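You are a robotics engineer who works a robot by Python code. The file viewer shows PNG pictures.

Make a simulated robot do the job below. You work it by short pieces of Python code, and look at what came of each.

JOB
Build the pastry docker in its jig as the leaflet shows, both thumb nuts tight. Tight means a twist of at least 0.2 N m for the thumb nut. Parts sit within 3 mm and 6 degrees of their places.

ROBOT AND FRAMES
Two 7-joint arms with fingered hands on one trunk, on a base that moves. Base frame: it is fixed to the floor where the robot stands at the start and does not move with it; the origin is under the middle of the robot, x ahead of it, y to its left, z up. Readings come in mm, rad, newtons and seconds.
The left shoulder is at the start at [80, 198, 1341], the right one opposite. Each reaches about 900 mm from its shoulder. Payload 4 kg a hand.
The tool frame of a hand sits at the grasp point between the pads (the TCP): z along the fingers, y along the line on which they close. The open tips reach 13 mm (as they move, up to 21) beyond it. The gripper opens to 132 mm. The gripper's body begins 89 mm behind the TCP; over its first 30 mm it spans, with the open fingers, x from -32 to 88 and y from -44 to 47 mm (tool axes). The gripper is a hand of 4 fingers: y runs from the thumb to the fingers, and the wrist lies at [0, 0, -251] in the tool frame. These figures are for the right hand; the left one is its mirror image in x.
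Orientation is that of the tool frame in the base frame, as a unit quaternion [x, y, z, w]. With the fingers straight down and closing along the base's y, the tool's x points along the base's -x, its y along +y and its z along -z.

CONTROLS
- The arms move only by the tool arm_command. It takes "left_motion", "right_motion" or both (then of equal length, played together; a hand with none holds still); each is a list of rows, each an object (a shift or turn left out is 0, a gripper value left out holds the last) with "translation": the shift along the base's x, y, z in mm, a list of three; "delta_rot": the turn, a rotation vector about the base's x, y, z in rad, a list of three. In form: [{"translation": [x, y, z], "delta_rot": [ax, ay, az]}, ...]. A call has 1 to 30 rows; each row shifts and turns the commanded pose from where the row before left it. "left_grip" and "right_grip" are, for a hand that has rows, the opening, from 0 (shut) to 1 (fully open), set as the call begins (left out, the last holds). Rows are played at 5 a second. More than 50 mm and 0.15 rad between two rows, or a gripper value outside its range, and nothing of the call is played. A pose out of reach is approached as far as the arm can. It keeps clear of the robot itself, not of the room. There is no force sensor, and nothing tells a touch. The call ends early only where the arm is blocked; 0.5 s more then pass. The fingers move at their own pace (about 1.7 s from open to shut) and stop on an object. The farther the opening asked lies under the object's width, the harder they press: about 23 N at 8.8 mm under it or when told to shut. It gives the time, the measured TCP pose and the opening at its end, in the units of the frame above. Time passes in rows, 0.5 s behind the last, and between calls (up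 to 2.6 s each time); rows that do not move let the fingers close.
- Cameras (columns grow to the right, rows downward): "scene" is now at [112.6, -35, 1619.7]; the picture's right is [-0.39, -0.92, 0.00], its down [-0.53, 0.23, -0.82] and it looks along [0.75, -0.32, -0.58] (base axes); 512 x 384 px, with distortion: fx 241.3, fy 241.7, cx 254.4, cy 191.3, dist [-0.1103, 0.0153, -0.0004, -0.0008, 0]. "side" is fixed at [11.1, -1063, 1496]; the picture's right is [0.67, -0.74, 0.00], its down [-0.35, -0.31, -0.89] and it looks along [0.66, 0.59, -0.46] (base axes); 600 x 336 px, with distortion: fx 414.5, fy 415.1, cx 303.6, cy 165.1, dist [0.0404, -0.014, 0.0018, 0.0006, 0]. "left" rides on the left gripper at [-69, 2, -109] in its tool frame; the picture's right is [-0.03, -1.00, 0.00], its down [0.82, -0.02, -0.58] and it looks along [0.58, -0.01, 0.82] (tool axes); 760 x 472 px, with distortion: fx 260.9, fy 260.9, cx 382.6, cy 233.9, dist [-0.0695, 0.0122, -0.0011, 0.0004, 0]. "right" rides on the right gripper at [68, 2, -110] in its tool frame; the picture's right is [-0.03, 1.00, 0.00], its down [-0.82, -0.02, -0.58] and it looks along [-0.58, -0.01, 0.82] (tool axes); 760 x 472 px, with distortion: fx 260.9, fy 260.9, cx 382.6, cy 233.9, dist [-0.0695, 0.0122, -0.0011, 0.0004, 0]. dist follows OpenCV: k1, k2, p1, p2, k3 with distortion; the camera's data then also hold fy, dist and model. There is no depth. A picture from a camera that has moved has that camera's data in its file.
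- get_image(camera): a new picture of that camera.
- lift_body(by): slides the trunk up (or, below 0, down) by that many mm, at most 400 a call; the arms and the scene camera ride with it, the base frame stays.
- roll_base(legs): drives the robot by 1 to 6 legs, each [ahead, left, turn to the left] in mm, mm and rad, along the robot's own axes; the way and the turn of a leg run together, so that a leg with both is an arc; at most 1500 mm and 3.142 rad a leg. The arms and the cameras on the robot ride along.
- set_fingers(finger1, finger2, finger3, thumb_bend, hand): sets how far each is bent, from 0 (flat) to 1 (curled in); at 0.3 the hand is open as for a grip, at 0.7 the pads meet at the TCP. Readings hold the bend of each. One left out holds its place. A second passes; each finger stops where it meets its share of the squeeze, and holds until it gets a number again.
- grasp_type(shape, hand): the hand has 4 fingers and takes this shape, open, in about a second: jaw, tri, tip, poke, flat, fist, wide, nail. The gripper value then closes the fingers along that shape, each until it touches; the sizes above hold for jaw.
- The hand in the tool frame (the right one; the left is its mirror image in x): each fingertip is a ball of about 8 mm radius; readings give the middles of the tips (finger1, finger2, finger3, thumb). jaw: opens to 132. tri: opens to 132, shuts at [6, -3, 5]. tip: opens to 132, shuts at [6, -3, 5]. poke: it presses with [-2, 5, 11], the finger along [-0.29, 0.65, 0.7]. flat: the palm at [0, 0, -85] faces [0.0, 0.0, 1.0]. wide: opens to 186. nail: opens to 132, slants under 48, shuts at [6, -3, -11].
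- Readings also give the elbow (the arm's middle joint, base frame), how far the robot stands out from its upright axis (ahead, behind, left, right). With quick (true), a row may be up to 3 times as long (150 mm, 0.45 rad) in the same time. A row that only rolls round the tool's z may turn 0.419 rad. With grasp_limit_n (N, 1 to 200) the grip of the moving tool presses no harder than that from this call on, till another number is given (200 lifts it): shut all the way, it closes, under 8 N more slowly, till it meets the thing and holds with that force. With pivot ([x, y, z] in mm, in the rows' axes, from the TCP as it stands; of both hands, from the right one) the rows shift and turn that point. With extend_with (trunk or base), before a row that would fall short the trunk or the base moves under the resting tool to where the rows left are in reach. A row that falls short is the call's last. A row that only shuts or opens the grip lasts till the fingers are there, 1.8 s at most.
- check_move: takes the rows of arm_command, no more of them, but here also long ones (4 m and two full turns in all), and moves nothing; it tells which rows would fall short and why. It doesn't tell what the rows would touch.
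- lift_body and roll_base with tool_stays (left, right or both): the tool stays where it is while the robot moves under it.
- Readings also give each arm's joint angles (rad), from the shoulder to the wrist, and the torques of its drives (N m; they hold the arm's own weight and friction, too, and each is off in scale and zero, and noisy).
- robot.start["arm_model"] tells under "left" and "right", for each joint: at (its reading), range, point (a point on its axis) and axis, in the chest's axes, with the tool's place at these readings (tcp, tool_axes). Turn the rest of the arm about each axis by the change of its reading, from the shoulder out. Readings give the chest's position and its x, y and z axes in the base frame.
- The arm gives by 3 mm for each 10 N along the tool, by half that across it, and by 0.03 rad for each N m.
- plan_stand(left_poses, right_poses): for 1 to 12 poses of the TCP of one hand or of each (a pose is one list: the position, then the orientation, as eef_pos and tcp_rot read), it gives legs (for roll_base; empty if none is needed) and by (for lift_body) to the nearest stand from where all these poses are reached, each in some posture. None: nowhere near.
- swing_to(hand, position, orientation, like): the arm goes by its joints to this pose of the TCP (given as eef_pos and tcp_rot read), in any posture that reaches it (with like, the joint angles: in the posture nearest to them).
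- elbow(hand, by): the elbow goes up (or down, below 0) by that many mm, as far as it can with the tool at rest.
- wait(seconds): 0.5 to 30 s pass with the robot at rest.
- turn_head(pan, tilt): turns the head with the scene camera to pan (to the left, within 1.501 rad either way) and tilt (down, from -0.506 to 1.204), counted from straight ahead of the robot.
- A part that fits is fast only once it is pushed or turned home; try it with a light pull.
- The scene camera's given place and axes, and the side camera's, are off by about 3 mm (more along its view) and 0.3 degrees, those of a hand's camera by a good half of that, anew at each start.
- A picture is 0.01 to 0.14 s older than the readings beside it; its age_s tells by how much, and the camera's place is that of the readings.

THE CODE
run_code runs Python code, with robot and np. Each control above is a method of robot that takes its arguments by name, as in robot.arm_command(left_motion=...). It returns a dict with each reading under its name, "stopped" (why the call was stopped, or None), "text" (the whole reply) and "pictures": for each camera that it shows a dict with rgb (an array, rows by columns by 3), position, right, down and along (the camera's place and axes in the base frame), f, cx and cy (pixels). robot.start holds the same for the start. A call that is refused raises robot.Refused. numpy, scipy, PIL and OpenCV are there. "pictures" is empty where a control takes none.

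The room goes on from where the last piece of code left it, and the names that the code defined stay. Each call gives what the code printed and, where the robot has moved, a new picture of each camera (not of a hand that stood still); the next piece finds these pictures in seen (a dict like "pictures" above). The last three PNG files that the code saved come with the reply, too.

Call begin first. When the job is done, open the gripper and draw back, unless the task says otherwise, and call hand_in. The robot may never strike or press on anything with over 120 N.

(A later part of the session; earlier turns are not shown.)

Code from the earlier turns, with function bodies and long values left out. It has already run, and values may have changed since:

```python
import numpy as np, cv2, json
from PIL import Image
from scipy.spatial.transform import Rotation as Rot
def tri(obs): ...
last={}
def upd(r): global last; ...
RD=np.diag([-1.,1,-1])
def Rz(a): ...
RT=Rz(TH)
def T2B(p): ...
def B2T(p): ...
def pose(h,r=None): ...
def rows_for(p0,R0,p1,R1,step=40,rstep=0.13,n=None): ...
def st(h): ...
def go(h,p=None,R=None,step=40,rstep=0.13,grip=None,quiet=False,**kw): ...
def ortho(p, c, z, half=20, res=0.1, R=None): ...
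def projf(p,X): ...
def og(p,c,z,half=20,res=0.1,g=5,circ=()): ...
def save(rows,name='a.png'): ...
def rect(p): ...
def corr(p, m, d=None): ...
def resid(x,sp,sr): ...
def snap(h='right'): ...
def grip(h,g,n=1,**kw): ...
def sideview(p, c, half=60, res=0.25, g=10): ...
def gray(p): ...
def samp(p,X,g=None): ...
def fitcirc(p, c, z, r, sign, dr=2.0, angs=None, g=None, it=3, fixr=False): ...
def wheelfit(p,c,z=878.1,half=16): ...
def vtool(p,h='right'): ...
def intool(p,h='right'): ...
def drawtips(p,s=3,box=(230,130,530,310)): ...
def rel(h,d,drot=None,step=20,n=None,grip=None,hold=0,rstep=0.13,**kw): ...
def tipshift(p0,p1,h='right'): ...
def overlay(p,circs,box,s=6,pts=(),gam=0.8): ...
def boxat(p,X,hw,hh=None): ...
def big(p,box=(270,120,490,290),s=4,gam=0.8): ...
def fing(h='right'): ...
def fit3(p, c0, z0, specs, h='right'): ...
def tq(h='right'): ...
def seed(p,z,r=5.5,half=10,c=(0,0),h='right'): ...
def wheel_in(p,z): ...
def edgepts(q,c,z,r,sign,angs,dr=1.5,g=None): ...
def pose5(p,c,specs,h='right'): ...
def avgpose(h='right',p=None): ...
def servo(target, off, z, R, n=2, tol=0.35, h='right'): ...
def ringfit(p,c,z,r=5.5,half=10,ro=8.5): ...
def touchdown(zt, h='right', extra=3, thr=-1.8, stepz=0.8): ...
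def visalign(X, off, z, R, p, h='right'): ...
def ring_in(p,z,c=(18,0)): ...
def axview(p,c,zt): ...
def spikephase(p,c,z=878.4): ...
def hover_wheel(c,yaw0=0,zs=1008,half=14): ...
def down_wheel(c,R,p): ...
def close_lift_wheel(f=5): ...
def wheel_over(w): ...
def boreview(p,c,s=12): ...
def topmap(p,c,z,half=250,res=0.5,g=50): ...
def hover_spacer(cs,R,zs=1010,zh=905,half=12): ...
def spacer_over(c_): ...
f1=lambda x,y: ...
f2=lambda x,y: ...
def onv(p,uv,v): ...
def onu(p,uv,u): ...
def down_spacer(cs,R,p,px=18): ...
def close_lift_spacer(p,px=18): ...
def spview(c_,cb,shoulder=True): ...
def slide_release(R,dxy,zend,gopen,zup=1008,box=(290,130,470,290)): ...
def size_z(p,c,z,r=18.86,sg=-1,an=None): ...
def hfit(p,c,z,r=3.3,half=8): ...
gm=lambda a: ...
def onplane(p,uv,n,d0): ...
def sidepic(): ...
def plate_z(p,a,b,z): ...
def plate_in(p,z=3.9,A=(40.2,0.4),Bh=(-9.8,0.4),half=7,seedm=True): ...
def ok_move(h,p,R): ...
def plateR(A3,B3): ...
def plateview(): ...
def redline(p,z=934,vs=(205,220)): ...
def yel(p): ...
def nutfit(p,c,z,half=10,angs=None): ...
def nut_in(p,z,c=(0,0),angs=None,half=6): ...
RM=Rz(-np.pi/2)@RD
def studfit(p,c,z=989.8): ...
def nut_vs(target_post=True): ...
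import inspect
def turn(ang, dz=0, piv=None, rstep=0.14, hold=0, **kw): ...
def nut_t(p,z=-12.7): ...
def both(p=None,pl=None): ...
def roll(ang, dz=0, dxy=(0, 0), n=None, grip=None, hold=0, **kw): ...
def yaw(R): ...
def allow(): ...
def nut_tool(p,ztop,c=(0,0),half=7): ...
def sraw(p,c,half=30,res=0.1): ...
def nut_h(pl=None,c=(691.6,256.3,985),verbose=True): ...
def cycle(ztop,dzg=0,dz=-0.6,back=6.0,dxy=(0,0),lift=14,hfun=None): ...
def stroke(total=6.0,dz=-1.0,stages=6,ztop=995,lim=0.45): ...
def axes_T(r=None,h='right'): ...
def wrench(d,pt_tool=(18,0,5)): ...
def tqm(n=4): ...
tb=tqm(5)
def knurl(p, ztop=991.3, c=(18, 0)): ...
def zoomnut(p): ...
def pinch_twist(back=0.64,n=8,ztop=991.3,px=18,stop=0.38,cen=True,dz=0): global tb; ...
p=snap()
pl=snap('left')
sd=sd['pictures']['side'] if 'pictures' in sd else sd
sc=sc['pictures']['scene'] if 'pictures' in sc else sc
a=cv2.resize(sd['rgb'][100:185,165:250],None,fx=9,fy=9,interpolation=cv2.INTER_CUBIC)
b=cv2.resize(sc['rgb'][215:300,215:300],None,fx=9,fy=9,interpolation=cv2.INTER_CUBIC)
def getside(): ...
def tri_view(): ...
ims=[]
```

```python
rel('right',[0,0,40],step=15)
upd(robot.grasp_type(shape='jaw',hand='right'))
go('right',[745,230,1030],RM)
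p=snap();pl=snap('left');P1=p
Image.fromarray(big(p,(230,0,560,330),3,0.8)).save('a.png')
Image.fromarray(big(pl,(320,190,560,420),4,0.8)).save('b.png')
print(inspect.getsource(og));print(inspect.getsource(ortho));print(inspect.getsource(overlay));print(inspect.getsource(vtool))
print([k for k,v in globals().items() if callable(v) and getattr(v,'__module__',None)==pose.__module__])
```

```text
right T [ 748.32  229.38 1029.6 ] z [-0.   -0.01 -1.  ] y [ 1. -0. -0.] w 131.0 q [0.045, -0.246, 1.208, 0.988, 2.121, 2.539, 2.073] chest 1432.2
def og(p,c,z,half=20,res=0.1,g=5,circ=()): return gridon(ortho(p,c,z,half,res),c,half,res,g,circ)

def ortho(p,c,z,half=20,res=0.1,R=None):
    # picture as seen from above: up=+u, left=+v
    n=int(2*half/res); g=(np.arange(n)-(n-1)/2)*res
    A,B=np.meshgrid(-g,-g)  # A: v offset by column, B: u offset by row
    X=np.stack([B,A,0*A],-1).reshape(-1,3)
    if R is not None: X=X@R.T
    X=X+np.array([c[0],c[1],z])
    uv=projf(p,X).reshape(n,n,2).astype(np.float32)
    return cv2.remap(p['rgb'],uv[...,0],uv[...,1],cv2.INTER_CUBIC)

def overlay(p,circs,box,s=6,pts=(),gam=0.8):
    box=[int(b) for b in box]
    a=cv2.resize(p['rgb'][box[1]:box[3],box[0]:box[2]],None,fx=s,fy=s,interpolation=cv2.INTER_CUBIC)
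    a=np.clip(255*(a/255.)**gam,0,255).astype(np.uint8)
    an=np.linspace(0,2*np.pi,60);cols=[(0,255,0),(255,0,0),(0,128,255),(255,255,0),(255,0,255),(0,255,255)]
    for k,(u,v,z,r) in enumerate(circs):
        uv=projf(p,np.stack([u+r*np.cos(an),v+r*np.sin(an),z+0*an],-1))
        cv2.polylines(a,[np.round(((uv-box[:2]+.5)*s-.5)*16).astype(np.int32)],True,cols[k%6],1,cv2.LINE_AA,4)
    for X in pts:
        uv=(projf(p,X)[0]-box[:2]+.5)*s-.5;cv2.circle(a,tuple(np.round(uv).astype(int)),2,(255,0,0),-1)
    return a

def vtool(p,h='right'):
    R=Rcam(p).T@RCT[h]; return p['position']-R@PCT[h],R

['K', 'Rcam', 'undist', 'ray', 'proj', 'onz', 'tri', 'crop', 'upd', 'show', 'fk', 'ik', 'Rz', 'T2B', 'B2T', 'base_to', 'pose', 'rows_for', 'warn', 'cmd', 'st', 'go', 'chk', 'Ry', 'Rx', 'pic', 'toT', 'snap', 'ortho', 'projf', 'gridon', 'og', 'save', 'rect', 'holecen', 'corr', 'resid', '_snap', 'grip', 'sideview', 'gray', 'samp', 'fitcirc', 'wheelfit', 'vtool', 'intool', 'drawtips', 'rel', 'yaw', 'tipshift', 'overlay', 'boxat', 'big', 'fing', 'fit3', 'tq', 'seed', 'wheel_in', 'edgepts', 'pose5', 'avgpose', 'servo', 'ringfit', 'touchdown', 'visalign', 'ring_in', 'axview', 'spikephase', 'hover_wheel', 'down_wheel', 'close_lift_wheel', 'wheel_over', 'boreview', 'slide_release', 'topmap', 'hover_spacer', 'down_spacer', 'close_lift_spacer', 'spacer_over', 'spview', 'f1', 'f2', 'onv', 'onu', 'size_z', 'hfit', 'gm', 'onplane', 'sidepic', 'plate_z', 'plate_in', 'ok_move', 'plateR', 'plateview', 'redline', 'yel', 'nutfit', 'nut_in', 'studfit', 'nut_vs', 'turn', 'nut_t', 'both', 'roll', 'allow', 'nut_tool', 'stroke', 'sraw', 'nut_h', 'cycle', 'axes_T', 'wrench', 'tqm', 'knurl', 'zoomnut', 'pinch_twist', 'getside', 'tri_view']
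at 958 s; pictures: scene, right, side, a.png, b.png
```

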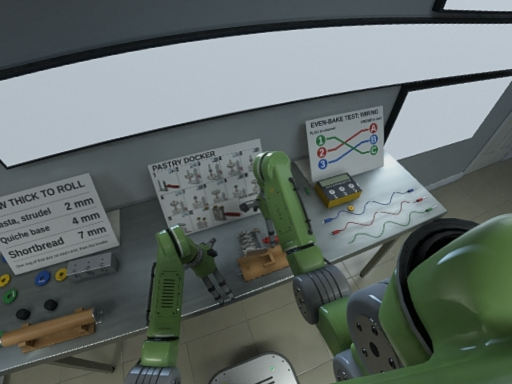

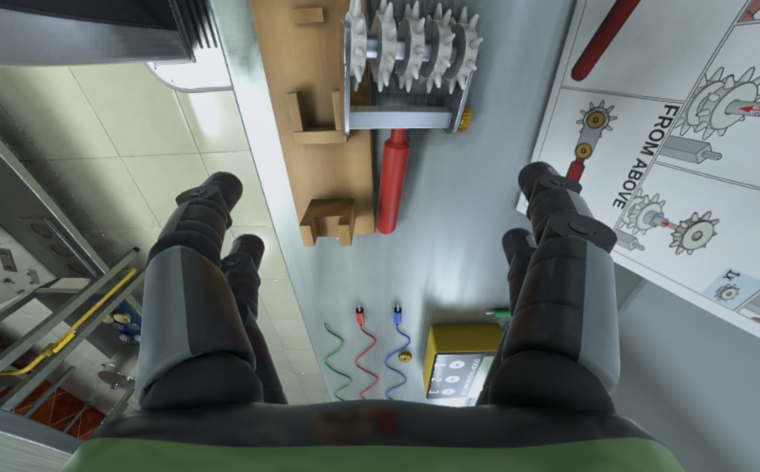

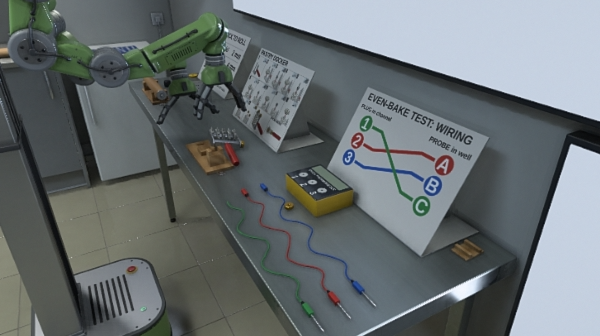

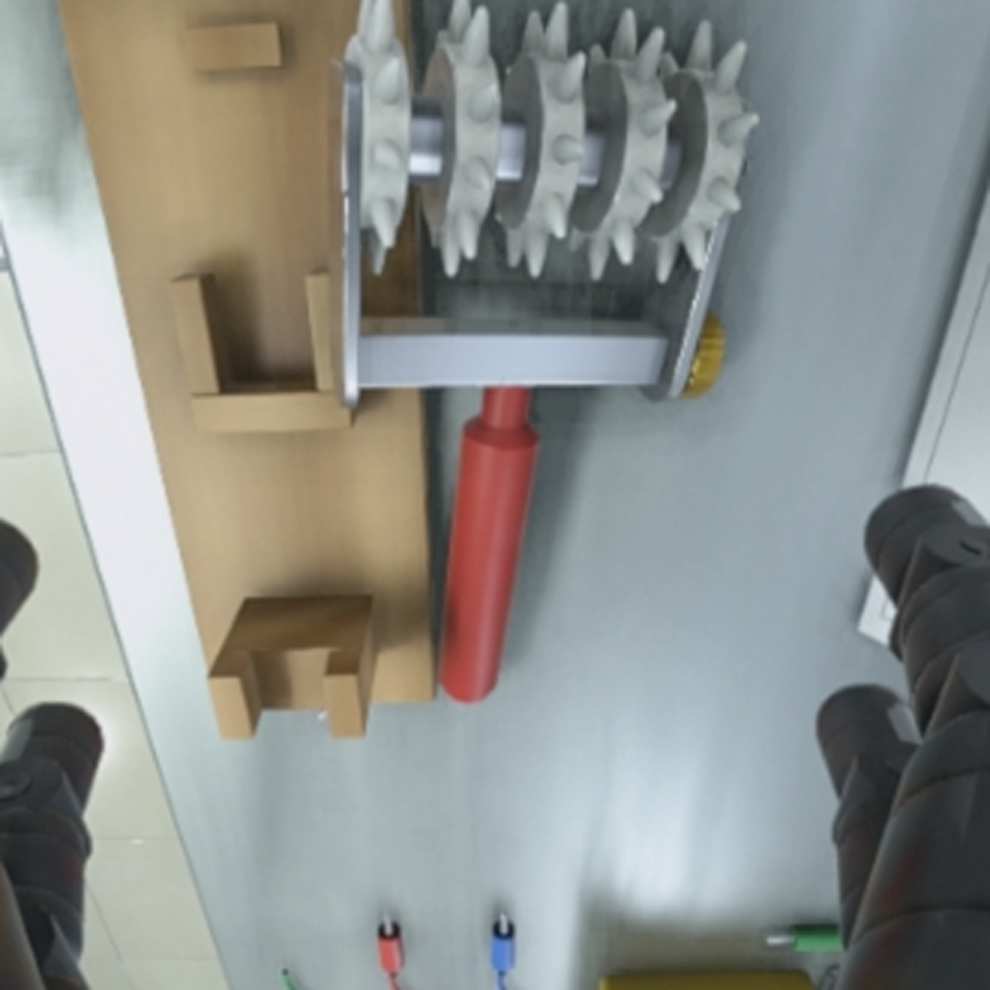

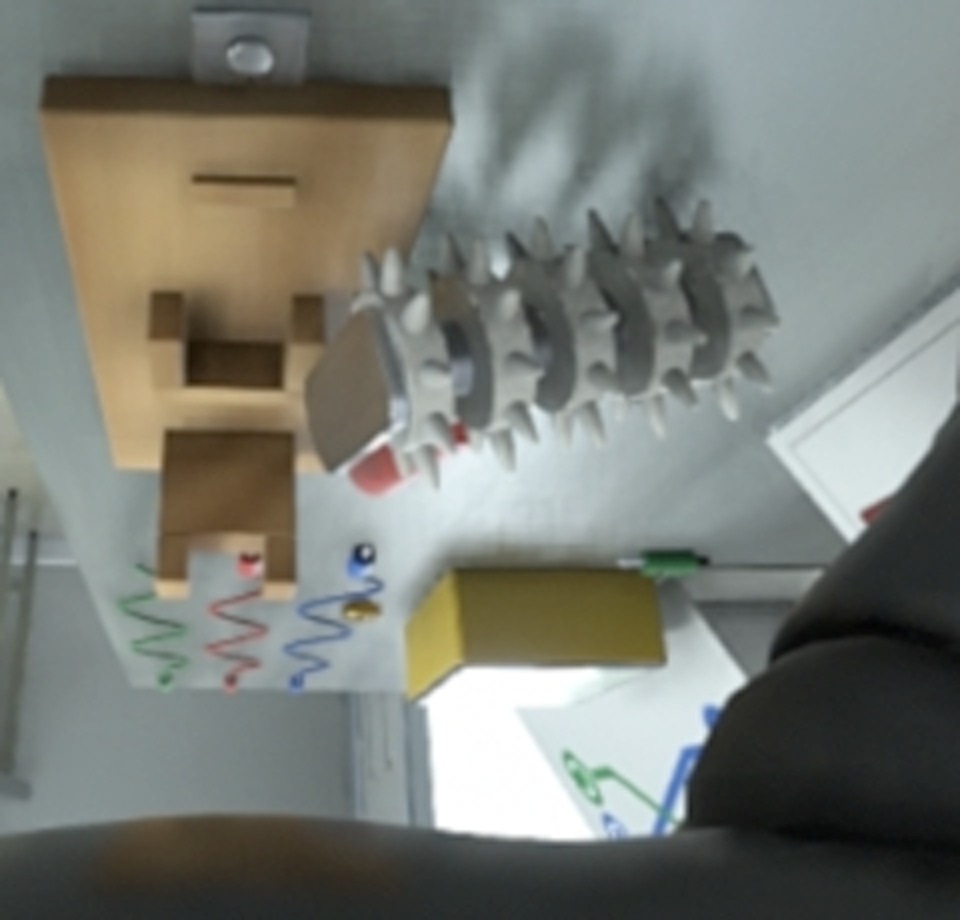

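```python
go('right',[745,285,1010],RM,quiet=True);rel('right',[0,0,0],hold=1)
P2=snap()
go('right',[760,200,1000],RD@np.eye(3) if False else Rz(-np.pi)@RD,quiet=False) if False else None
print(RD,RM)
def gridcrop(p,box,s=5,gam=0.8,g=20):
    a=big(p,box,s,gam).copy()
    for x in range((box[0]//g+1)*g,box[2],g):
        X=int((x-box[0]+.5)*s);cv2.line(a,(X,0),(X,8),(255,255,0),1);cv2.putText(a,str(x),(X-12,20),0,0.4,(255,255,0),1)
        for y in range((box[1]//g+1)*g,box[3],g): cv2.circle(a,(X,int((y-box[1]+.5)*s)),1,(255,0,0),-1)
    for y in range((box[1]//g+1)*g,box[3],g):
        Y=int((y-box[1]+.5)*s);cv2.line(a,(0,Y),(8,Y),(255,255,0),1);cv2.putText(a,str(y),(10,Y+4),0,0.4,(255,255,0),1)
    return a
Image.fromarray(gridcrop(P1,(270,0,500,260),5)).save('a.png')
Image.fromarray(gridcrop(P2,(260,30,500,310),5)).save('b.png')
```

```text
[[-1.  0.  0.]
 [ 0.  1.  0.]
 [ 0.  0. -1.]] [[-0.  1.  0.]
 [ 1.  0.  0.]
 [ 0.  0. -1.]]
at 960 s; pictures: scene, right, side, a.png, b.png
```

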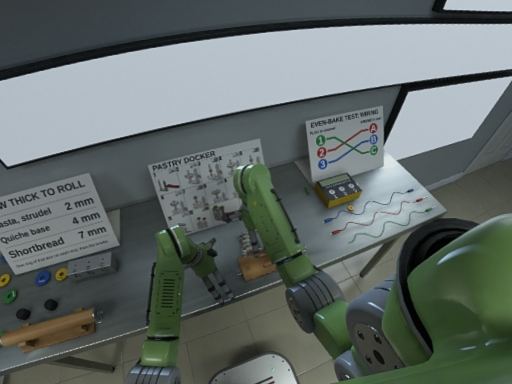

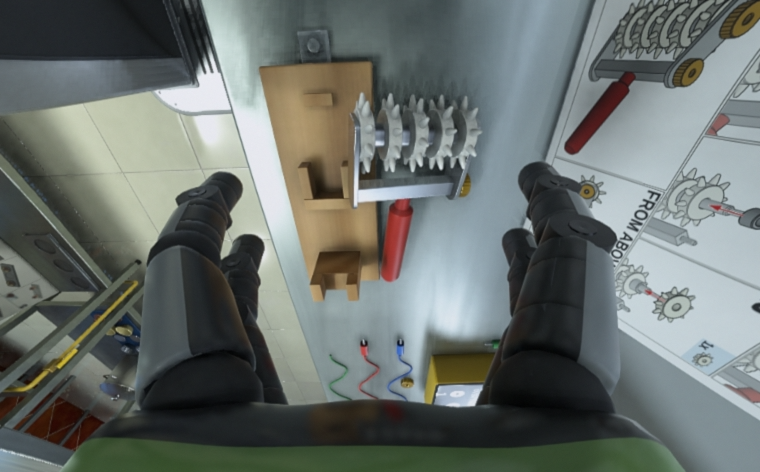

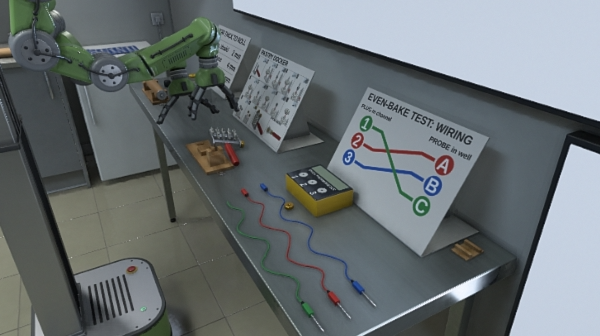

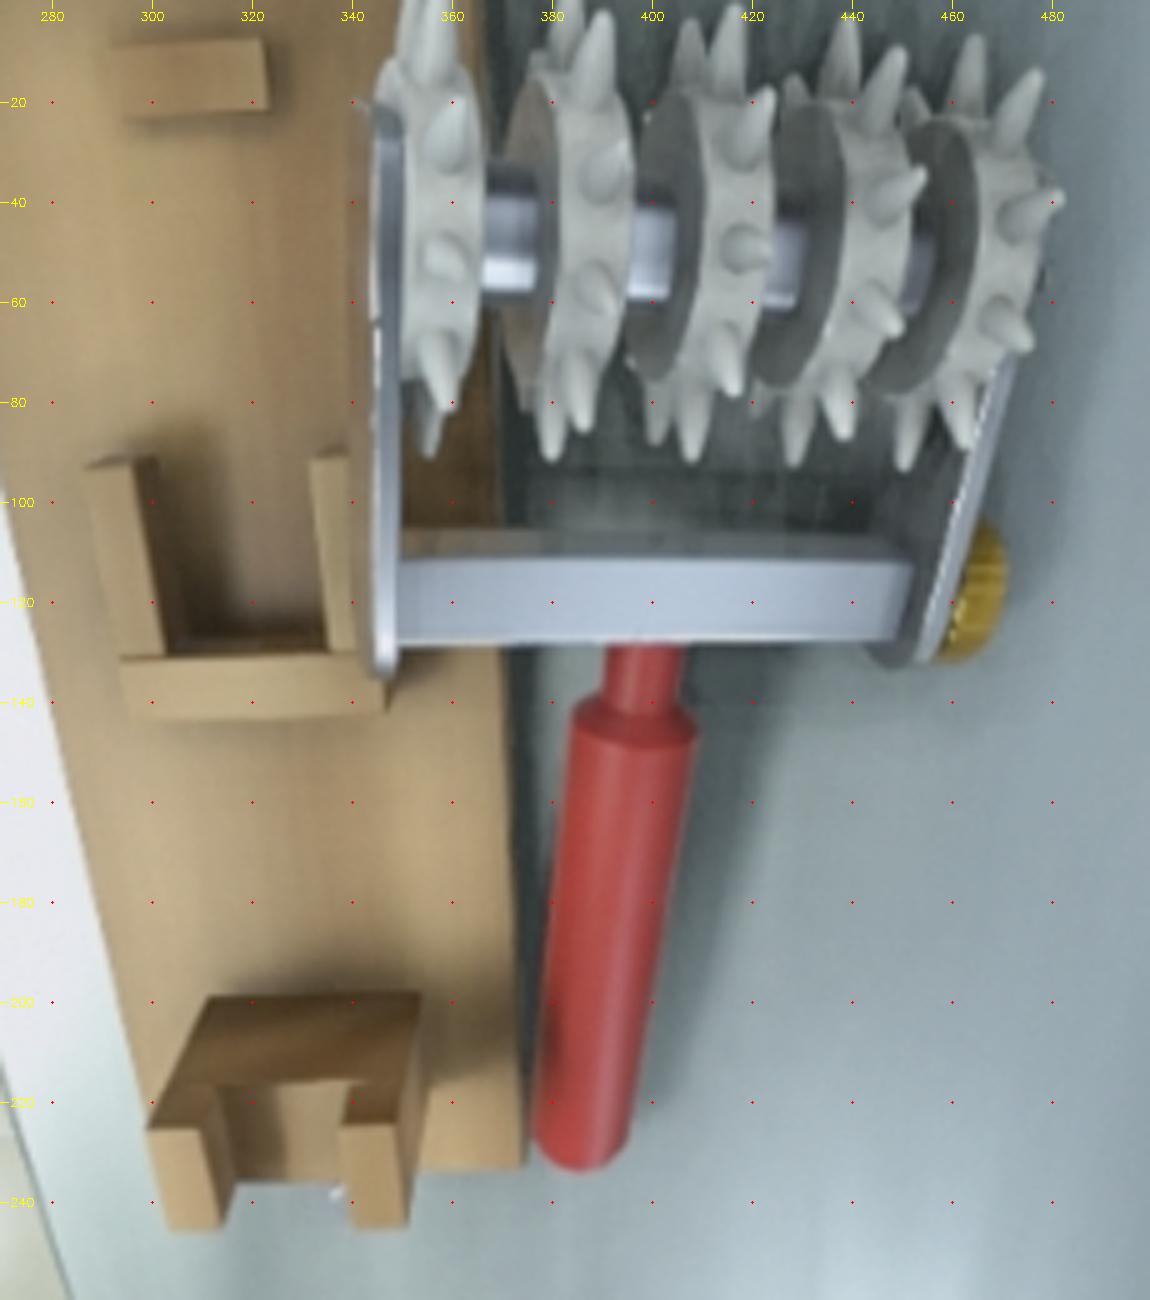

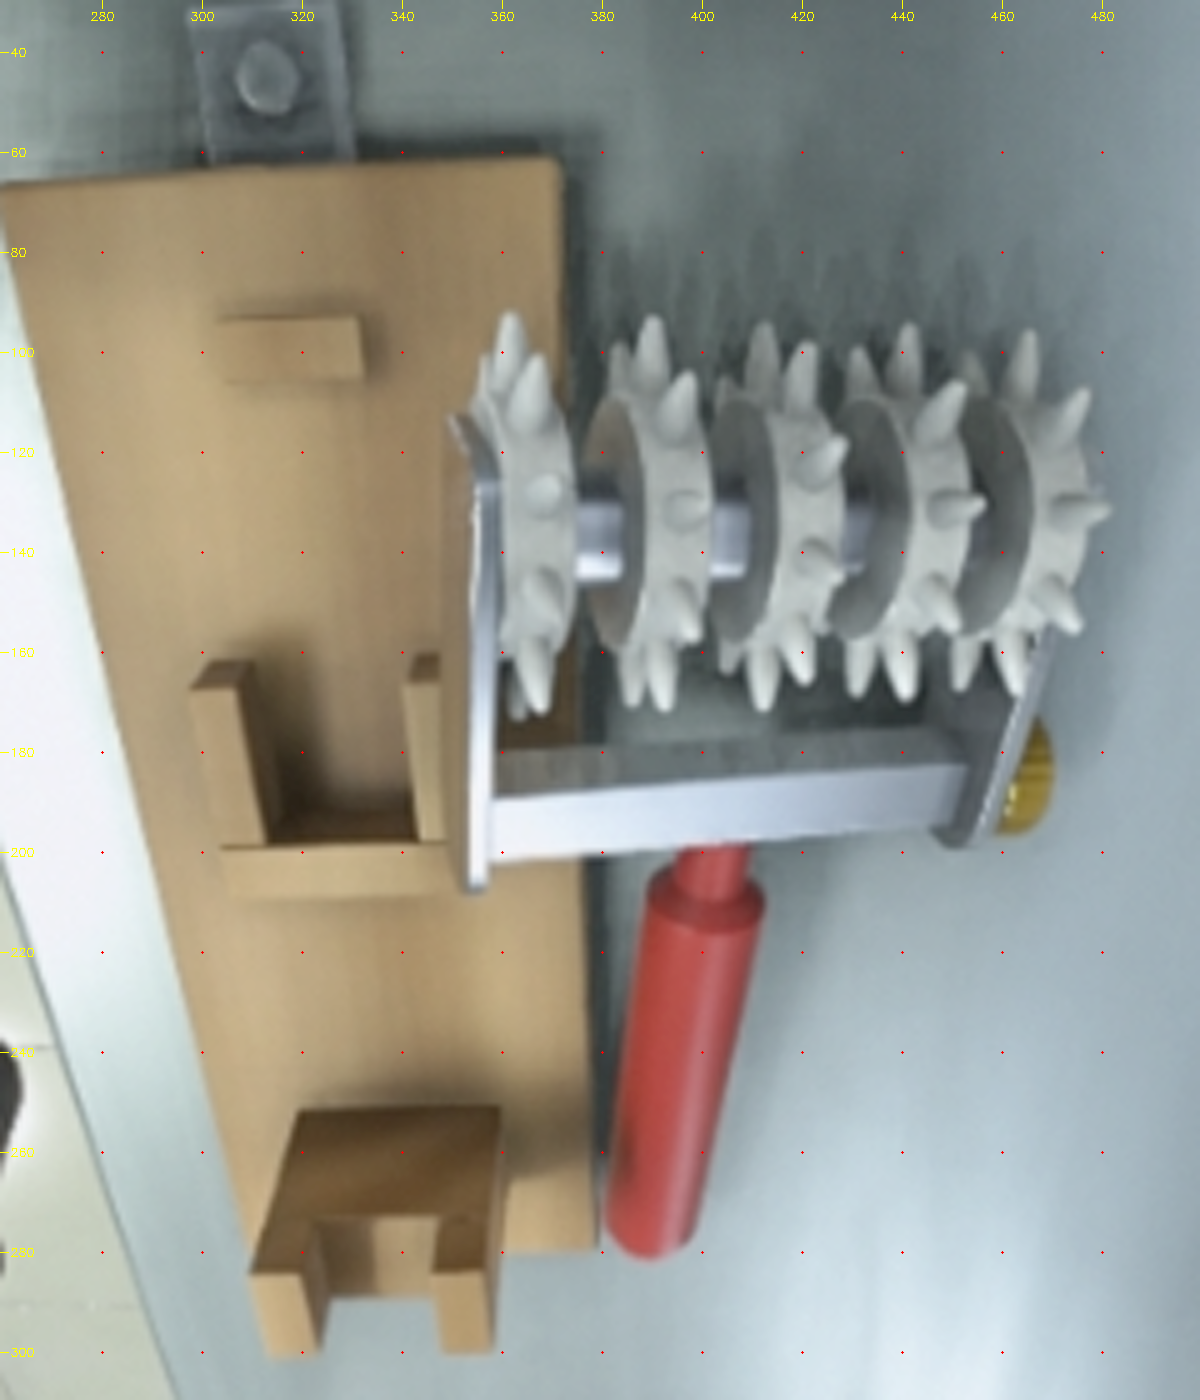

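```python
go('right',[715,235,1000],RD,quiet=False);rel('right',[0,0,0],hold=1)
P3=snap()
Image.fromarray(gridcrop(P3,(230,30,530,260),5)).save('a.png')
```

```text
right T [ 713.36  234.81 1001.5 ] z [-0.   -0.01 -1.  ] y [-0.01  1.   -0.01] w 131.0 q [0.04, -0.494, 1.44, 0.862, 2.311, 2.278, 0.686] chest 1431.5
at 964 s; pictures: scene, right, side, a.png
```

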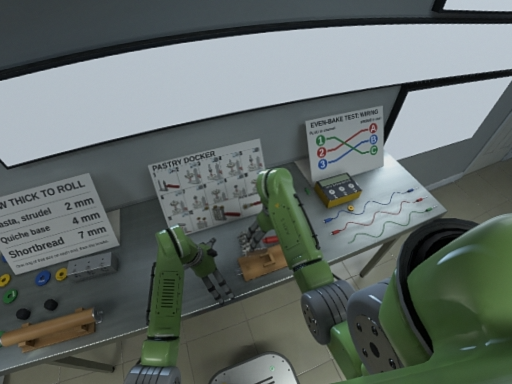

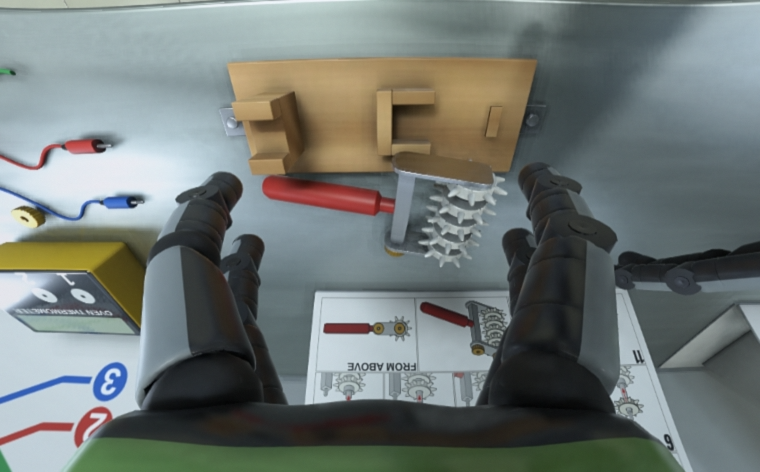

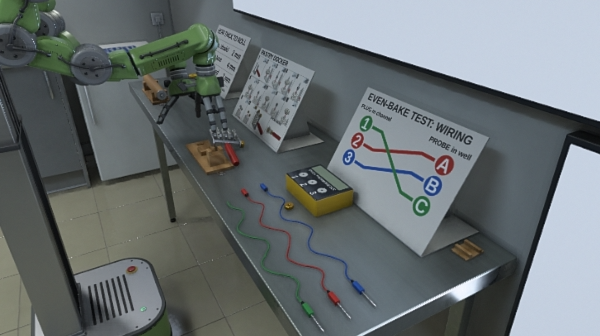

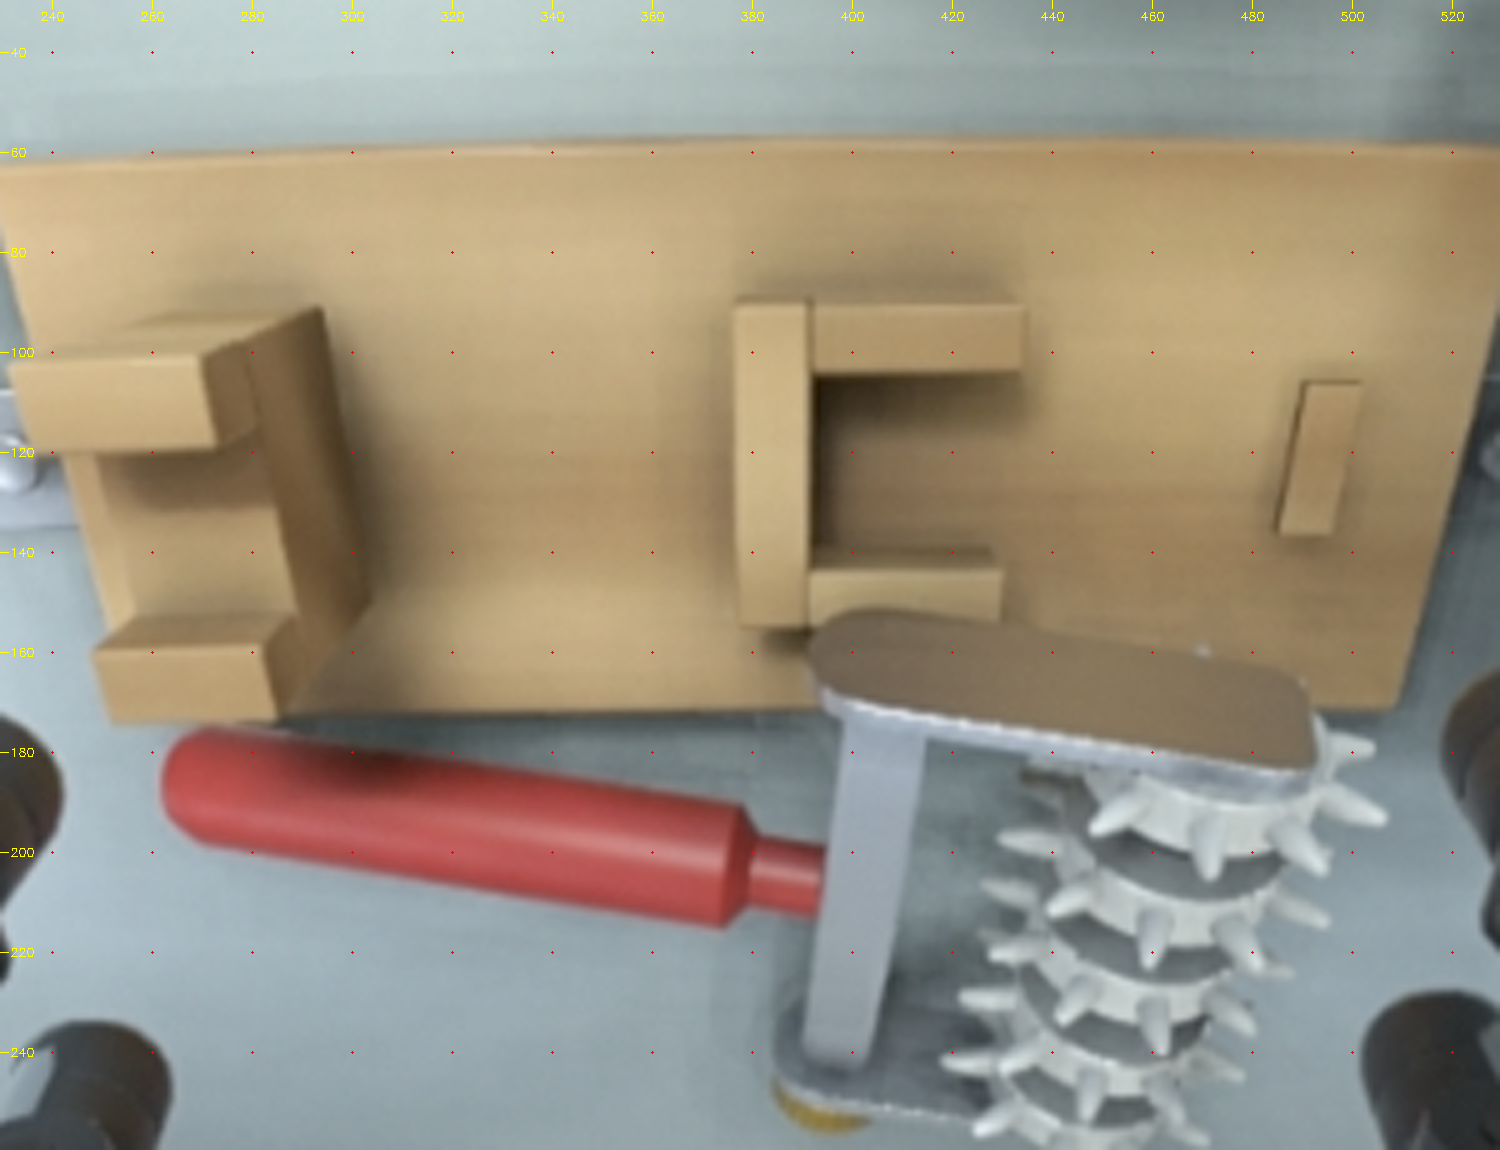

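```python
O=[(P1,(270,0)),(P2,(260,30)),(P3,(230,30))]
def T3(name,*pts):
    X,e=tri([(p,np.array(o)+np.array(q)/5-0.5) for (p,o),q in zip(O,pts)]);print(name,X.round(1),e);return X
J={}
J['a']=T3('U near arm outer open',(86,468),(191,688),(1026,305))
J['b']=T3('U near arm inner open',(137,462),(236,686),(1022,371))
J['c']=T3('U far arm inner open',(310,457),(404,684),(1003,568))
J['d']=T3('U back outer near',(131,721),(228,898),(734,302))
J['e']=T3('U inner near back',(165,655),(267,845),(810,373))
J['f']=T3('U inner far back',(330,651),(421,842),(809,569))
J['g']=T3('stop +u -v',(269,109),(363,377),(1282,533))
J['h']=T3('stop +u +v',(262,37),(359,316),(1333,534))
J['i']=T3('rest near outer +v',(148,1127),(249,1274),(199,353))
J['j']=T3('rest near inner +v',(199,1127),(302,1273),(215,447))
J['k']=T3('rest far inner +v',(340,1123),(434,1270),(262,644))
J['l']=T3('rest far inner -v',(353,1229),(441,1353),(93,650))
J['m']=T3('slot floor far +v',(349,1079),(438,1217),(292,611))
J['n']=T3('rest foot +v+u',(421,992),(500,1106),(372,602))
a1=T3('post base +Y',(400,560),(492,799),(926,736));a2=T3('post base -Y',(398,646),(488,862),(845,718))
a3=T3('post top +Y',(912,562),(966,764),(866,1065));a4=T3('post top -Y',(896,638),(946,828),(804,1058))
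h1=T3('handle shoulder',(635,725),(706,905),(732,866));h2=T3('handle end',(581,1135),(652,1225),(200,785))
Zd=(a3+a4-a1-a2);print(np.linalg.norm(Zd)/2);Zd/=np.linalg.norm(Zd);Yd=h1-h2;print(np.linalg.norm(Yd));Yd/=np.linalg.norm(Yd);print(Zd,Yd,Zd@Yd)
```

```text
U near arm outer open [669.5 273.3 895.8] [0.81, 0.3, 1.04]
U near arm inner open [678.2 273.5 896.4] [0.88, 0.45, 0.77]
U far arm inner open [707.5 272.9 896.5] [0.41, 0.59, 0.91]
U back outer near [668.3 231.1 896.7] [1.01, 0.55, 0.92]
U inner near back [677.7 242.3 897.1] [0.25, 0.33, 0.5]
U inner far back [707.  241.8 896.9] [0.43, 0.52, 0.85]
stop +u -v [705.1 321.1 885. ] [0.69, 0.29, 0.95]
stop +u +v [705.4 330.1 884.4] [0.54, 0.36, 0.89]
rest near outer +v [668.  166.5 934.2] [0.97, 0.9, 0.98]
rest near inner +v [678.5 166.5 934.7] [0.34, 0.52, 0.47]
rest far inner +v [704.7 166.  933.8] [0.37, 0.86, 0.84]
rest far inner -v [704.1 142.6 935.4] [0.67, 0.65, 0.85]
slot floor far +v [704.4 166.2 919.1] [0.61, 0.58, 0.29]
rest foot +v+u [714.8 166.2 882.7] [0.6, 0.66, 0.89]
post base +Y [724.4 260.3 920.4] [0.35, 0.66, 0.98]
post base -Y [722.4 247.5 918.5] [0.3, 0.62, 0.45]
post top +Y [808.9 253.3 893.9] [0.3, 0.93, 1.14]
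post top -Y [806.9 240.5 894.1] [0.81, 1.0, 1.32]
handle shoulder [760.6 227.3 897.7] [0.59, 1.14, 1.56]
handle end [749.  126.3 881.5] [0.64, 1.04, 0.76]
88.49907887273407
103.00789304613308
[ 0.95 -0.08 -0.29] [0.11 0.98 0.16] -0.016173764984364264
at 964 s; pictures: none, as the robot has not moved
```

```python
go('right',[745,200,1010],RM,quiet=True,grip=0.14);grip('right',0.14,1)
p=snap();fing();q=intool(p)
# picture of the plane x=27 of the tool frame
def toolside(p,x=27,half=80,res=0.2):
    q=intool(p);n=int(2*half/res);t=(np.arange(n)-(n-1)/2)*res
    Y,Z=np.meshgrid(t,t-55)
    uv=projf(q,np.stack([0*Y+x,Y,Z],-1)).reshape(n,n,2).astype(np.float32)
    a=cv2.remap(p['rgb'],uv[...,0],uv[...,1],cv2.INTER_CUBIC);a=(255*(a/255.)**0.6).astype(np.uint8)
    for y in range(-70,71,10):
        for z in range(-130,21,10): cv2.circle(a,(int((y+half)/res),int((z+55+half)/res)),1,(255,0,0),-1)
        cv2.putText(a,str(y),(int((y+half)/res)-8,12),0,.4,(255,255,0),1)
    for z in range(-130,21,10): cv2.putText(a,str(z),(2,int((z+55+half)/res)+4),0,.4,(255,255,0),1)
    return a
save([[toolside(p,27),toolside(p,20)]],'a.png')
```

```text
w 17.4 tips [ 18.   17.2   5.4 -18.   16.7   5.4 -18.1 -17.7   4.6  18.2 -16.7   4.8] bend [0.65, 0.65, 0.65, 0.65]
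at 967 s; pictures: scene, right, side, a.png
```

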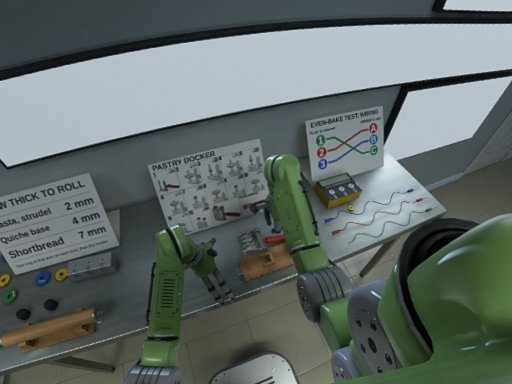

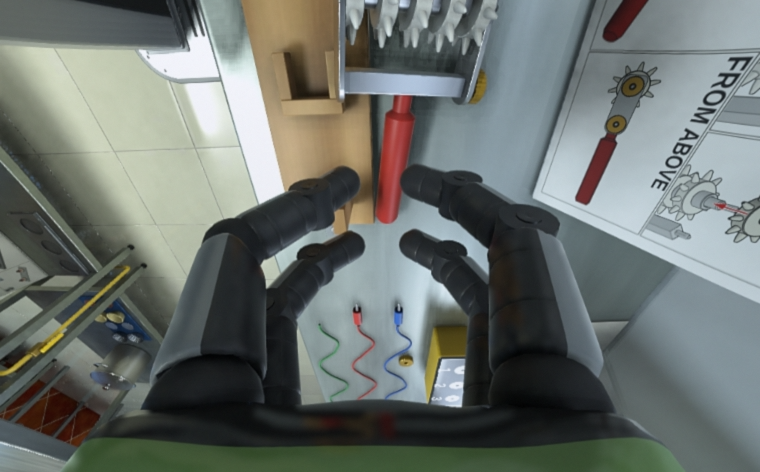

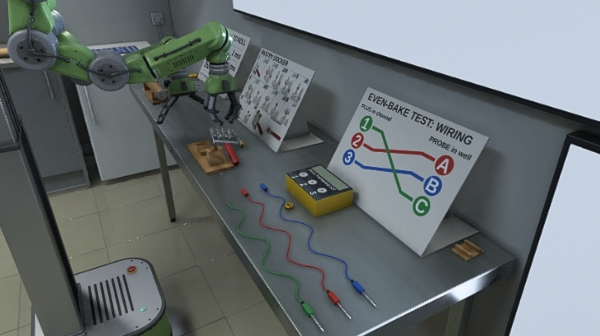

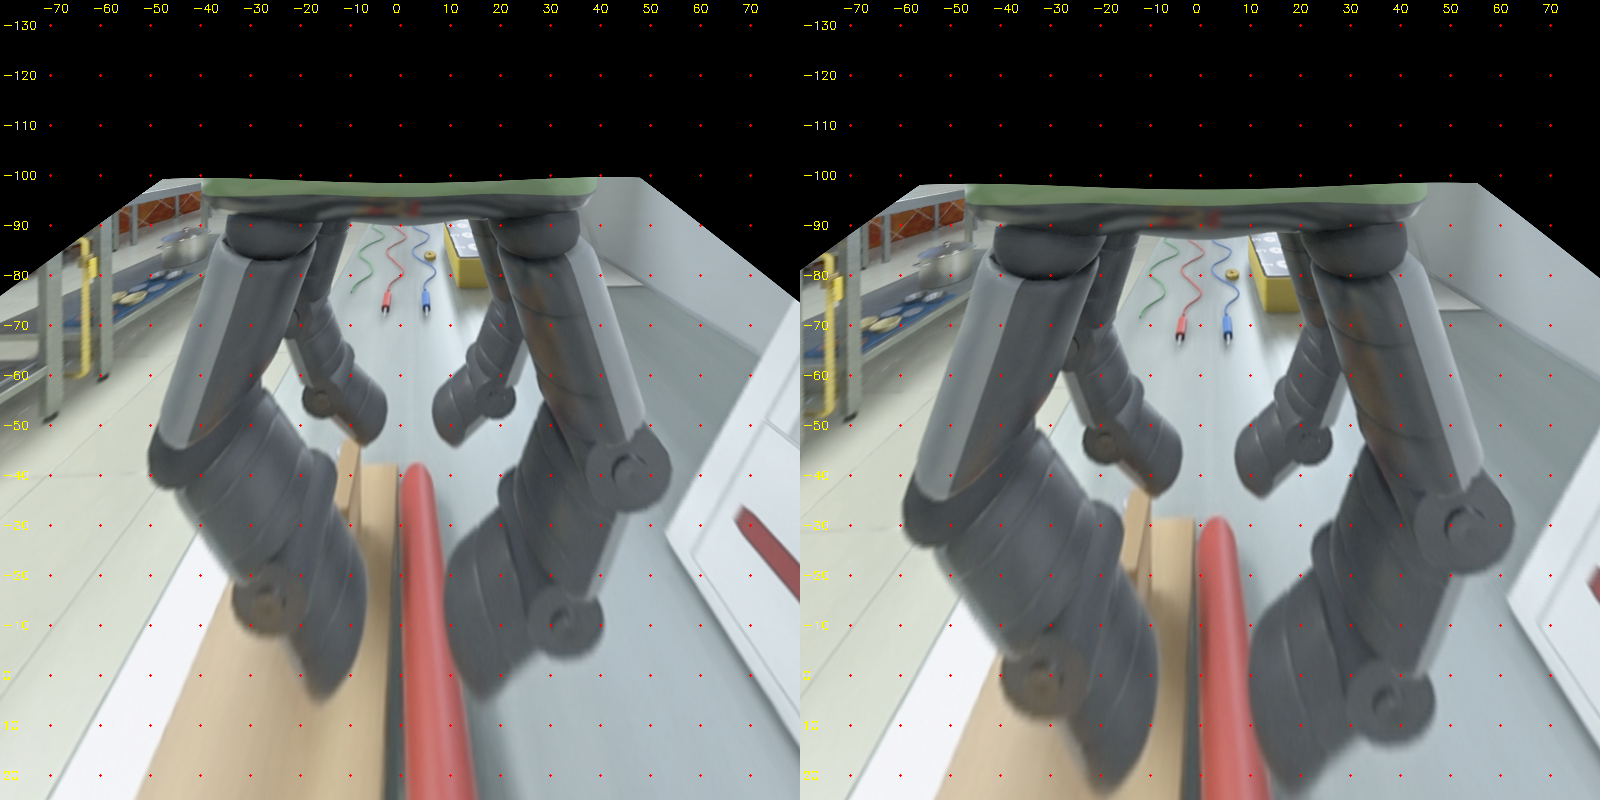

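```python
def orth(Y,Z):
    Y=Y/np.linalg.norm(Y);Z=Z-(Z@Y)*Y;Z/=np.linalg.norm(Z);return np.stack([np.cross(Y,Z),Y,Z],1)
RDk=orth(Yd,Zd)
PHI=np.radians(77)
def RG(phi): # tool in docker frame
    z=np.array([np.sin(phi),0,-np.cos(phi)]);x=np.array([0,1.,0]);return np.stack([x,np.cross(z,x),z],1)
Rpick=RDk@RG(PHI);print(Rpick)
hc=h1-Yd*25
Ppick=hc-Rpick[:,2]*4;print(hc,Ppick)
RJ=Rz(-0.008)
Rplace=RJ@RG(PHI);hp=np.array([692.2,256.3-26-25,931.6]);Pplace=hp-Rplace[:,2]*4
def P7(p,R): return list(T2B(p))+list(Rot.from_matrix(RT@R).as_quat())
pl_,Rl_=pose('left');print(pl_)
r=robot.plan_stand(right_poses=[P7(Ppick,Rpick),P7(Ppick+[0,0,90],Rpick)]);print(r['text'] if isinstance(r,dict) else r)
r=robot.plan_stand(right_poses=[P7(Pplace,Rplace),P7(Pplace+[0,0,70],Rplace),P7(Pplace-Rplace[:,2]*50,Rplace)]);print(r['text'] if isinstance(r,dict) else r)
def chkpath(h,poses):
    p0,R0=pose(h);rows=[]
    for p,R in poses:
        rows+=rows_for(p0,R0,np.array(p,float),R,60,0.25);p0,R0=np.array(p,float),R
    r=robot.check_move(**{h+'_motion':rows[:30]});print(len(rows),r['text'][:700]);return r
r=chkpath('right',[(Ppick-Rpick[:,2]*60,Rpick),(Ppick,Rpick),(Ppick+[0,0,110],Rpick),(Pplace+[0,0,90],Rplace),(Pplace,Rplace)])
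print(last['trunk travel left (down, up)'],last['stands out'])
```

```text
[[ 0.11  0.87 -0.48]
 [ 0.98 -0.02  0.19]
 [ 0.16 -0.49 -0.86]]
[757.77 202.79 893.79] [759.68 202.02 897.22]
[692.76 424.44 939.6 ]
legs: [[150.0, 0.0, 0.0]]
by: 0.0
legs: [[0.0, -75.0, 0.0]]
by: 0.0
17 right hand would fall short: row 13, 14, 15, 16, 17 (row 13: joint 5 at its end (1 is at the shoulder); short by 9.0 mm and 0.209 rad; the last pose is in reach with the trunk moved by -450.0 mm; with extend_with the robot looks for a place from which the rows are in reach)
right fingertips at the last pose, as now bent (base frame): [[732.0, -3.0, 948.0], [721.0, -37.0, 947.0], [714.0, -34.0, 914.0], [725.0, 0.0, 914.0]]
[-840.0, 0.0] [557.0, 275.0, 284.0, 304.0]
at 967 s; pictures: scene, side
```

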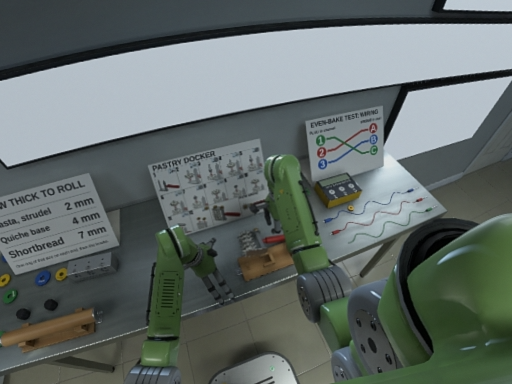

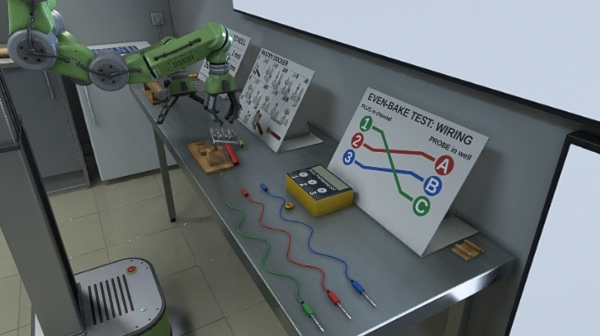

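```python
AMR=robot.start['arm_model']['right'];QL=np.array(AMR['range'])
def fkc(q,am=AMR):
    d=np.array(q)-np.array(am['at']);R=np.eye(3);t=np.zeros(3);A=[];P=[]
    for a,pt,dd in zip(am['axis'],am['point'],d):
        a=R@np.array(a);a/=np.linalg.norm(a);pt=R@np.array(pt)+t;A.append(a);P.append(pt)
        Q=Rot.from_rotvec(a*dd).as_matrix();R=Q@R;t=Q@(t-pt)+pt
    return R@np.array(am['tcp'])+t,R@np.array(am['tool_axes']).T,np.array(A),np.array(P)
def track(q,poses,chest,am=AMR,QL=QL):
    q=np.array(q,float);out=[];worst=0
    for p,R in poses:
        for it in range(25):
            x,Rr,A,P=fkc(q,am);e=np.r_[(p-chest-x)/200,Rot.from_matrix(R@Rr.T).as_rotvec()]
            if np.linalg.norm(e)<1e-3 and it>2: break
            Jm=np.vstack([np.cross(A,x-P).T/200,A.T]);Ji=Jm.T@np.linalg.inv(Jm@Jm.T+1e-3*np.eye(6))
            mid=QL.mean(1);hw=(QL[:,1]-QL[:,0])/2;g=-0.1*((q-mid)/hw)**5
            dq=Ji@e+(np.eye(7)-Ji@Jm)@g;dq*=min(1,0.3/np.abs(dq).max());q=np.clip(q+dq,QL[:,0],QL[:,1])
        worst=max(worst,np.linalg.norm(e));out.append(q.copy())
    return np.array(out),worst
def interp(poses,n=6):
    out=[]
    for (p0,R0),(p1,R1) in zip(poses[:-1],poses[1:]):
        rv=Rot.from_matrix(R1@R0.T).as_rotvec()
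        for s in np.linspace(0,1,n+1)[1:]: out.append((p0+(p1-p0)*s,Rot.from_rotvec(rv*s).as_matrix()@R0))
    return out
ch=B2T(last['chest position']);print(ch,fkc(last['right_joint angles'])[0]+ch,pose('right')[0])
q0=last['right_joint angles']
pathA=interp([pose('right'),(Ppick-Rpick[:,2]*60,Rpick),(Ppick,Rpick)],3)
pathB=interp([(Ppick,Rpick),(Ppick+[0,0,100],Rpick)],2)+interp([(Ppick+[0,0,100],Rpick),(Pplace+[0,0,90],Rplace)],12)+interp([(Pplace+[0,0,90],Rplace),(Pplace,Rplace),(Pplace-Rplace[:,2]*50,Rplace)],2)
for du in (0,-60):
  for dv in (-300,-200,-100,0,100,200):
    for dz in (-50,-200,-350):
        c=ch+[du,dv,dz];qa,wa=track(q0,pathA,c);qb,wb=track(qa[-1],pathB,c)
        m=np.minimum(qb-QL[:,0],QL[:,1]-qb).min(0)
        if wa<0.02 and wb<0.02: print(du,dv,dz,'margin',m.round(2),'pick',qa[-1].round(2),'place',qb[-3].round(2))
```

```text
[ 255.41  452.24 1431.5 ] [ 748.5   206.41 1009.91] [ 745.42  201.23 1009.6 ]
at 967 s; pictures: none, as the robot has not moved
```

```python
def ikall(p,R,chest,n=25,am=AMR,QL=QL):
    S=[];rng=np.random.default_rng(0)
    for k in range(n):
        q,w=track(QL[:,0]+rng.random(7)*(QL[:,1]-QL[:,0]),[(p,R)]*3,chest,am,QL)
        x,Rr,_,_=fkc(q[-1],am);e=np.linalg.norm(p-chest-x)/200+np.linalg.norm(Rot.from_matrix(R@Rr.T).as_rotvec())
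        if e<0.02 and not any(np.abs(q[-1][4:]-s[4:]).max()<0.5 for s in S): S.append(q[-1])
    return S
for du,dv,dz in [(0,0,0),(0,0,-200),(0,0,-350),(0,-150,0),(0,-150,-200),(0,150,-200),(0,150,0),(-200,0,-200)]:
    c=ch+[du,dv,dz];qa,wa=track(q0,pathA,c);qb,wb=track(qa[-1],pathB,c)
    print(du,dv,dz,'A',round(wa,3),qa[-1].round(2),'B',round(wb,3),qb[-3].round(2))
    for s in ikall(Pplace,Rplace,c,12): print('     place',s.round(2))
```

```text
0 0 0 A 0.0 [ 0.18  0.83 -0.01  0.47  2.4   2.3   2.18] B 1.796 [ 0.95 -0.72 -0.05  2.36  2.86  1.13  1.41]
     place [ 0.41 -0.51 -0.14  1.86 -1.43  0.47  1.07]
     place [ 0.41 -1.05  0.97  1.1   2.33 -0.57 -2.2 ]
0 0 -200 A 2.621 [ 0.38  1.23 -0.06  0.51 -2.86  2.86 -3.  ] B 2.168 [ 0.68  0.16 -0.05  2.57 -2.86  2.86 -3.  ]
     place [ 0.41 -0.98  0.48  2.24 -2.51  0.66  2.16]
     place [ 0.41 -1.15  0.74  2.08  1.04 -0.6  -0.76]
0 0 -350 A 2.407 [ 0.38  1.68 -0.27  0.36 -2.86  2.86 -3.  ] B 1.898 [ 0.66  0.56 -0.02  2.57 -2.86  2.86 -3.  ]
     place [ 0.41 -1.01  0.83  2.45  0.79 -1.17 -0.05]
0 -150 0 A 0.001 [-0.09  0.74  0.08  0.52  2.55  2.3   2.46] B 1.694 [-0.75 -0.4  -0.19  1.85  1.35  0.85  3.  ]
     place [-0.75 -0.73  0.47  1.45 -1.42 -0.86  2.11]
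     place [-0.75 -0.42 -0.15  1.83  1.34  0.86 -1.58]
0 -150 -200 A 0.937 [-0.09  0.49  1.21  0.03  2.04  2.86  2.01] B 2.126 [ 0.14  0.33 -0.05  2.57 -2.86  2.86 -3.  ]
     place [-0.75 -0.55 -0.05  2.48  1.85  1.08 -2.47]
     place [-0.75 -0.95  0.62  2.1  -0.81 -1.01  1.36]
0 150 -200 A 0.464 [0.43 0.88 0.7  0.03 1.8  2.86 1.46] B 2.498 [ 1.04  0.21 -0.13  2.57 -2.86  2.86 -3.  ]
     place [ 1.07 -0.77  0.79  1.82 -2.34  1.37  1.59]
     place [ 1.07 -0.3  -0.03  2.3   1.55 -1.44 -0.61]
0 150 0 A 0.179 [ 0.43  0.98 -0.13  0.42  2.38  2.21  2.05] B 4.676 [ 1.03  0.12 -0.19  2.29 -2.86  2.86 -3.  ]
     place [ 1.07 -0.17 -0.24  1.73 -2.02  1.21  1.09]
     place [ 1.07 -0.79  1.19  0.65  1.95 -1.19 -1.72]
-200 0 -200 A 0.493 [0.14 1.26 0.02 0.32 2.32 2.53 2.16] B 0.4 [ 0.15 -0.06  0.02  2.06  2.86  0.8   2.73]
     place [ 0.15 -0.79  1.39  1.06 -2.82  0.41  2.61]
     place [ 0.15 -0.83  1.48  0.98  0.56 -0.37 -0.38]
at 967 s; pictures: none, as the robot has not moved
```

```python
for du,dv,dz in [(0,-100,0),(0,-150,0),(0,-200,0),(30,-200,0),(0,-250,0),(0,-150,-40)]:
    c=ch+[du,dv,dz]
    for s in ikall(Ppick,Rpick,c,14):
        qb,wb=track(s,pathB,c);m=np.minimum(qb-QL[:,0],QL[:,1]-qb).min(0)
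        print(du,dv,dz,'pick',s.round(2),'B',round(wb,3),qb[-3].round(2),'margin',m.round(2),'min|q6|',np.abs(qb[:,5]).min().round(2))
```

```text
0 -100 0 pick [ 0.    1.33 -0.42  0.04  2.79  1.77  2.59] B 4.37 [-0.9   2.16 -0.45  0.03  0.98  1.71  3.  ] margin [0.87 0.   0.   0.   0.   1.1  0.  ] min|q6| 0.28
0 -100 0 pick [ 0.    0.74  0.    0.62  1.1  -2.38  0.98] B 0.0 [-0.45 -0.52 -0.1   1.84 -1.65 -0.53  2.05] margin [1.15 0.36 0.35 0.32 1.21 0.02 0.88] min|q6| 0.51
0 -150 0 pick [-0.09  1.31 -0.4   0.06  2.83  1.77  2.67] B 4.348 [-1.02  2.16 -0.45  0.03  0.98  1.75  3.  ] margin [0.75 0.   0.   0.   0.   1.07 0.  ] min|q6| 0.33
0 -150 0 pick [-0.09  0.76 -0.    0.59  1.1  -2.32  1.02] B 0.0 [-0.75 -0.5   0.    1.75 -1.36 -0.86  2.02] margin [0.83 0.44 0.45 0.39 1.31 0.02 0.86] min|q6| 0.86
0 -200 0 pick [-0.18  1.24 -0.35  0.13  2.85  1.82  2.73] B 4.058 [-1.11  2.16 -0.45  0.03  0.99  1.77  3.  ] margin [0.66 0.   0.   0.   0.   1.06 0.  ] min|q6| 0.47
0 -200 0 pick [-0.18  0.85 -0.07  0.53  1.07 -2.21  1.03] B 0.0 [-0.95 -0.42  0.06  1.65 -1.2  -1.08  2.05] margin [0.67 0.54 0.51 0.47 1.3  0.05 0.84] min|q6| 1.08
30 -200 0 pick [-0.19  0.56  0.16  0.72  1.24 -2.43  1.23] B 0.0 [-1.09 -0.49  0.1   1.66 -1.13 -1.25  2.14] margin [0.49 0.44 0.55 0.42 1.26 0.01 0.72] min|q6| 1.25
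0 -250 0 pick [-0.27  1.01 -0.18  0.38  2.79  2.02  2.76] B 1.515 [-1.08 -0.19 -0.18  1.7   1.36  1.24  3.  ] margin [0.59 0.9  0.27 0.35 0.35 0.05 0.  ] min|q6| 1.24
0 -250 0 pick [-0.27  1.03 -0.19  0.35  0.98 -2.    0.95] B 0.0 [-1.08 -0.36  0.16  1.5  -1.11 -1.23  2.09] margin [0.59 0.61 0.62 0.44 1.4  0.21 0.82] min|q6| 1.23
0 -150 -40 pick [-0.09  0.59  0.32  0.57  1.29 -2.56  1.23] B 0.0 [-0.75 -0.6   0.11  1.85 -1.23 -0.86  1.86] margin [0.83 0.34 0.32 0.14 1.33 0.03 0.98] min|q6| 0.86
at 967 s; pictures: none, as the robot has not moved
```

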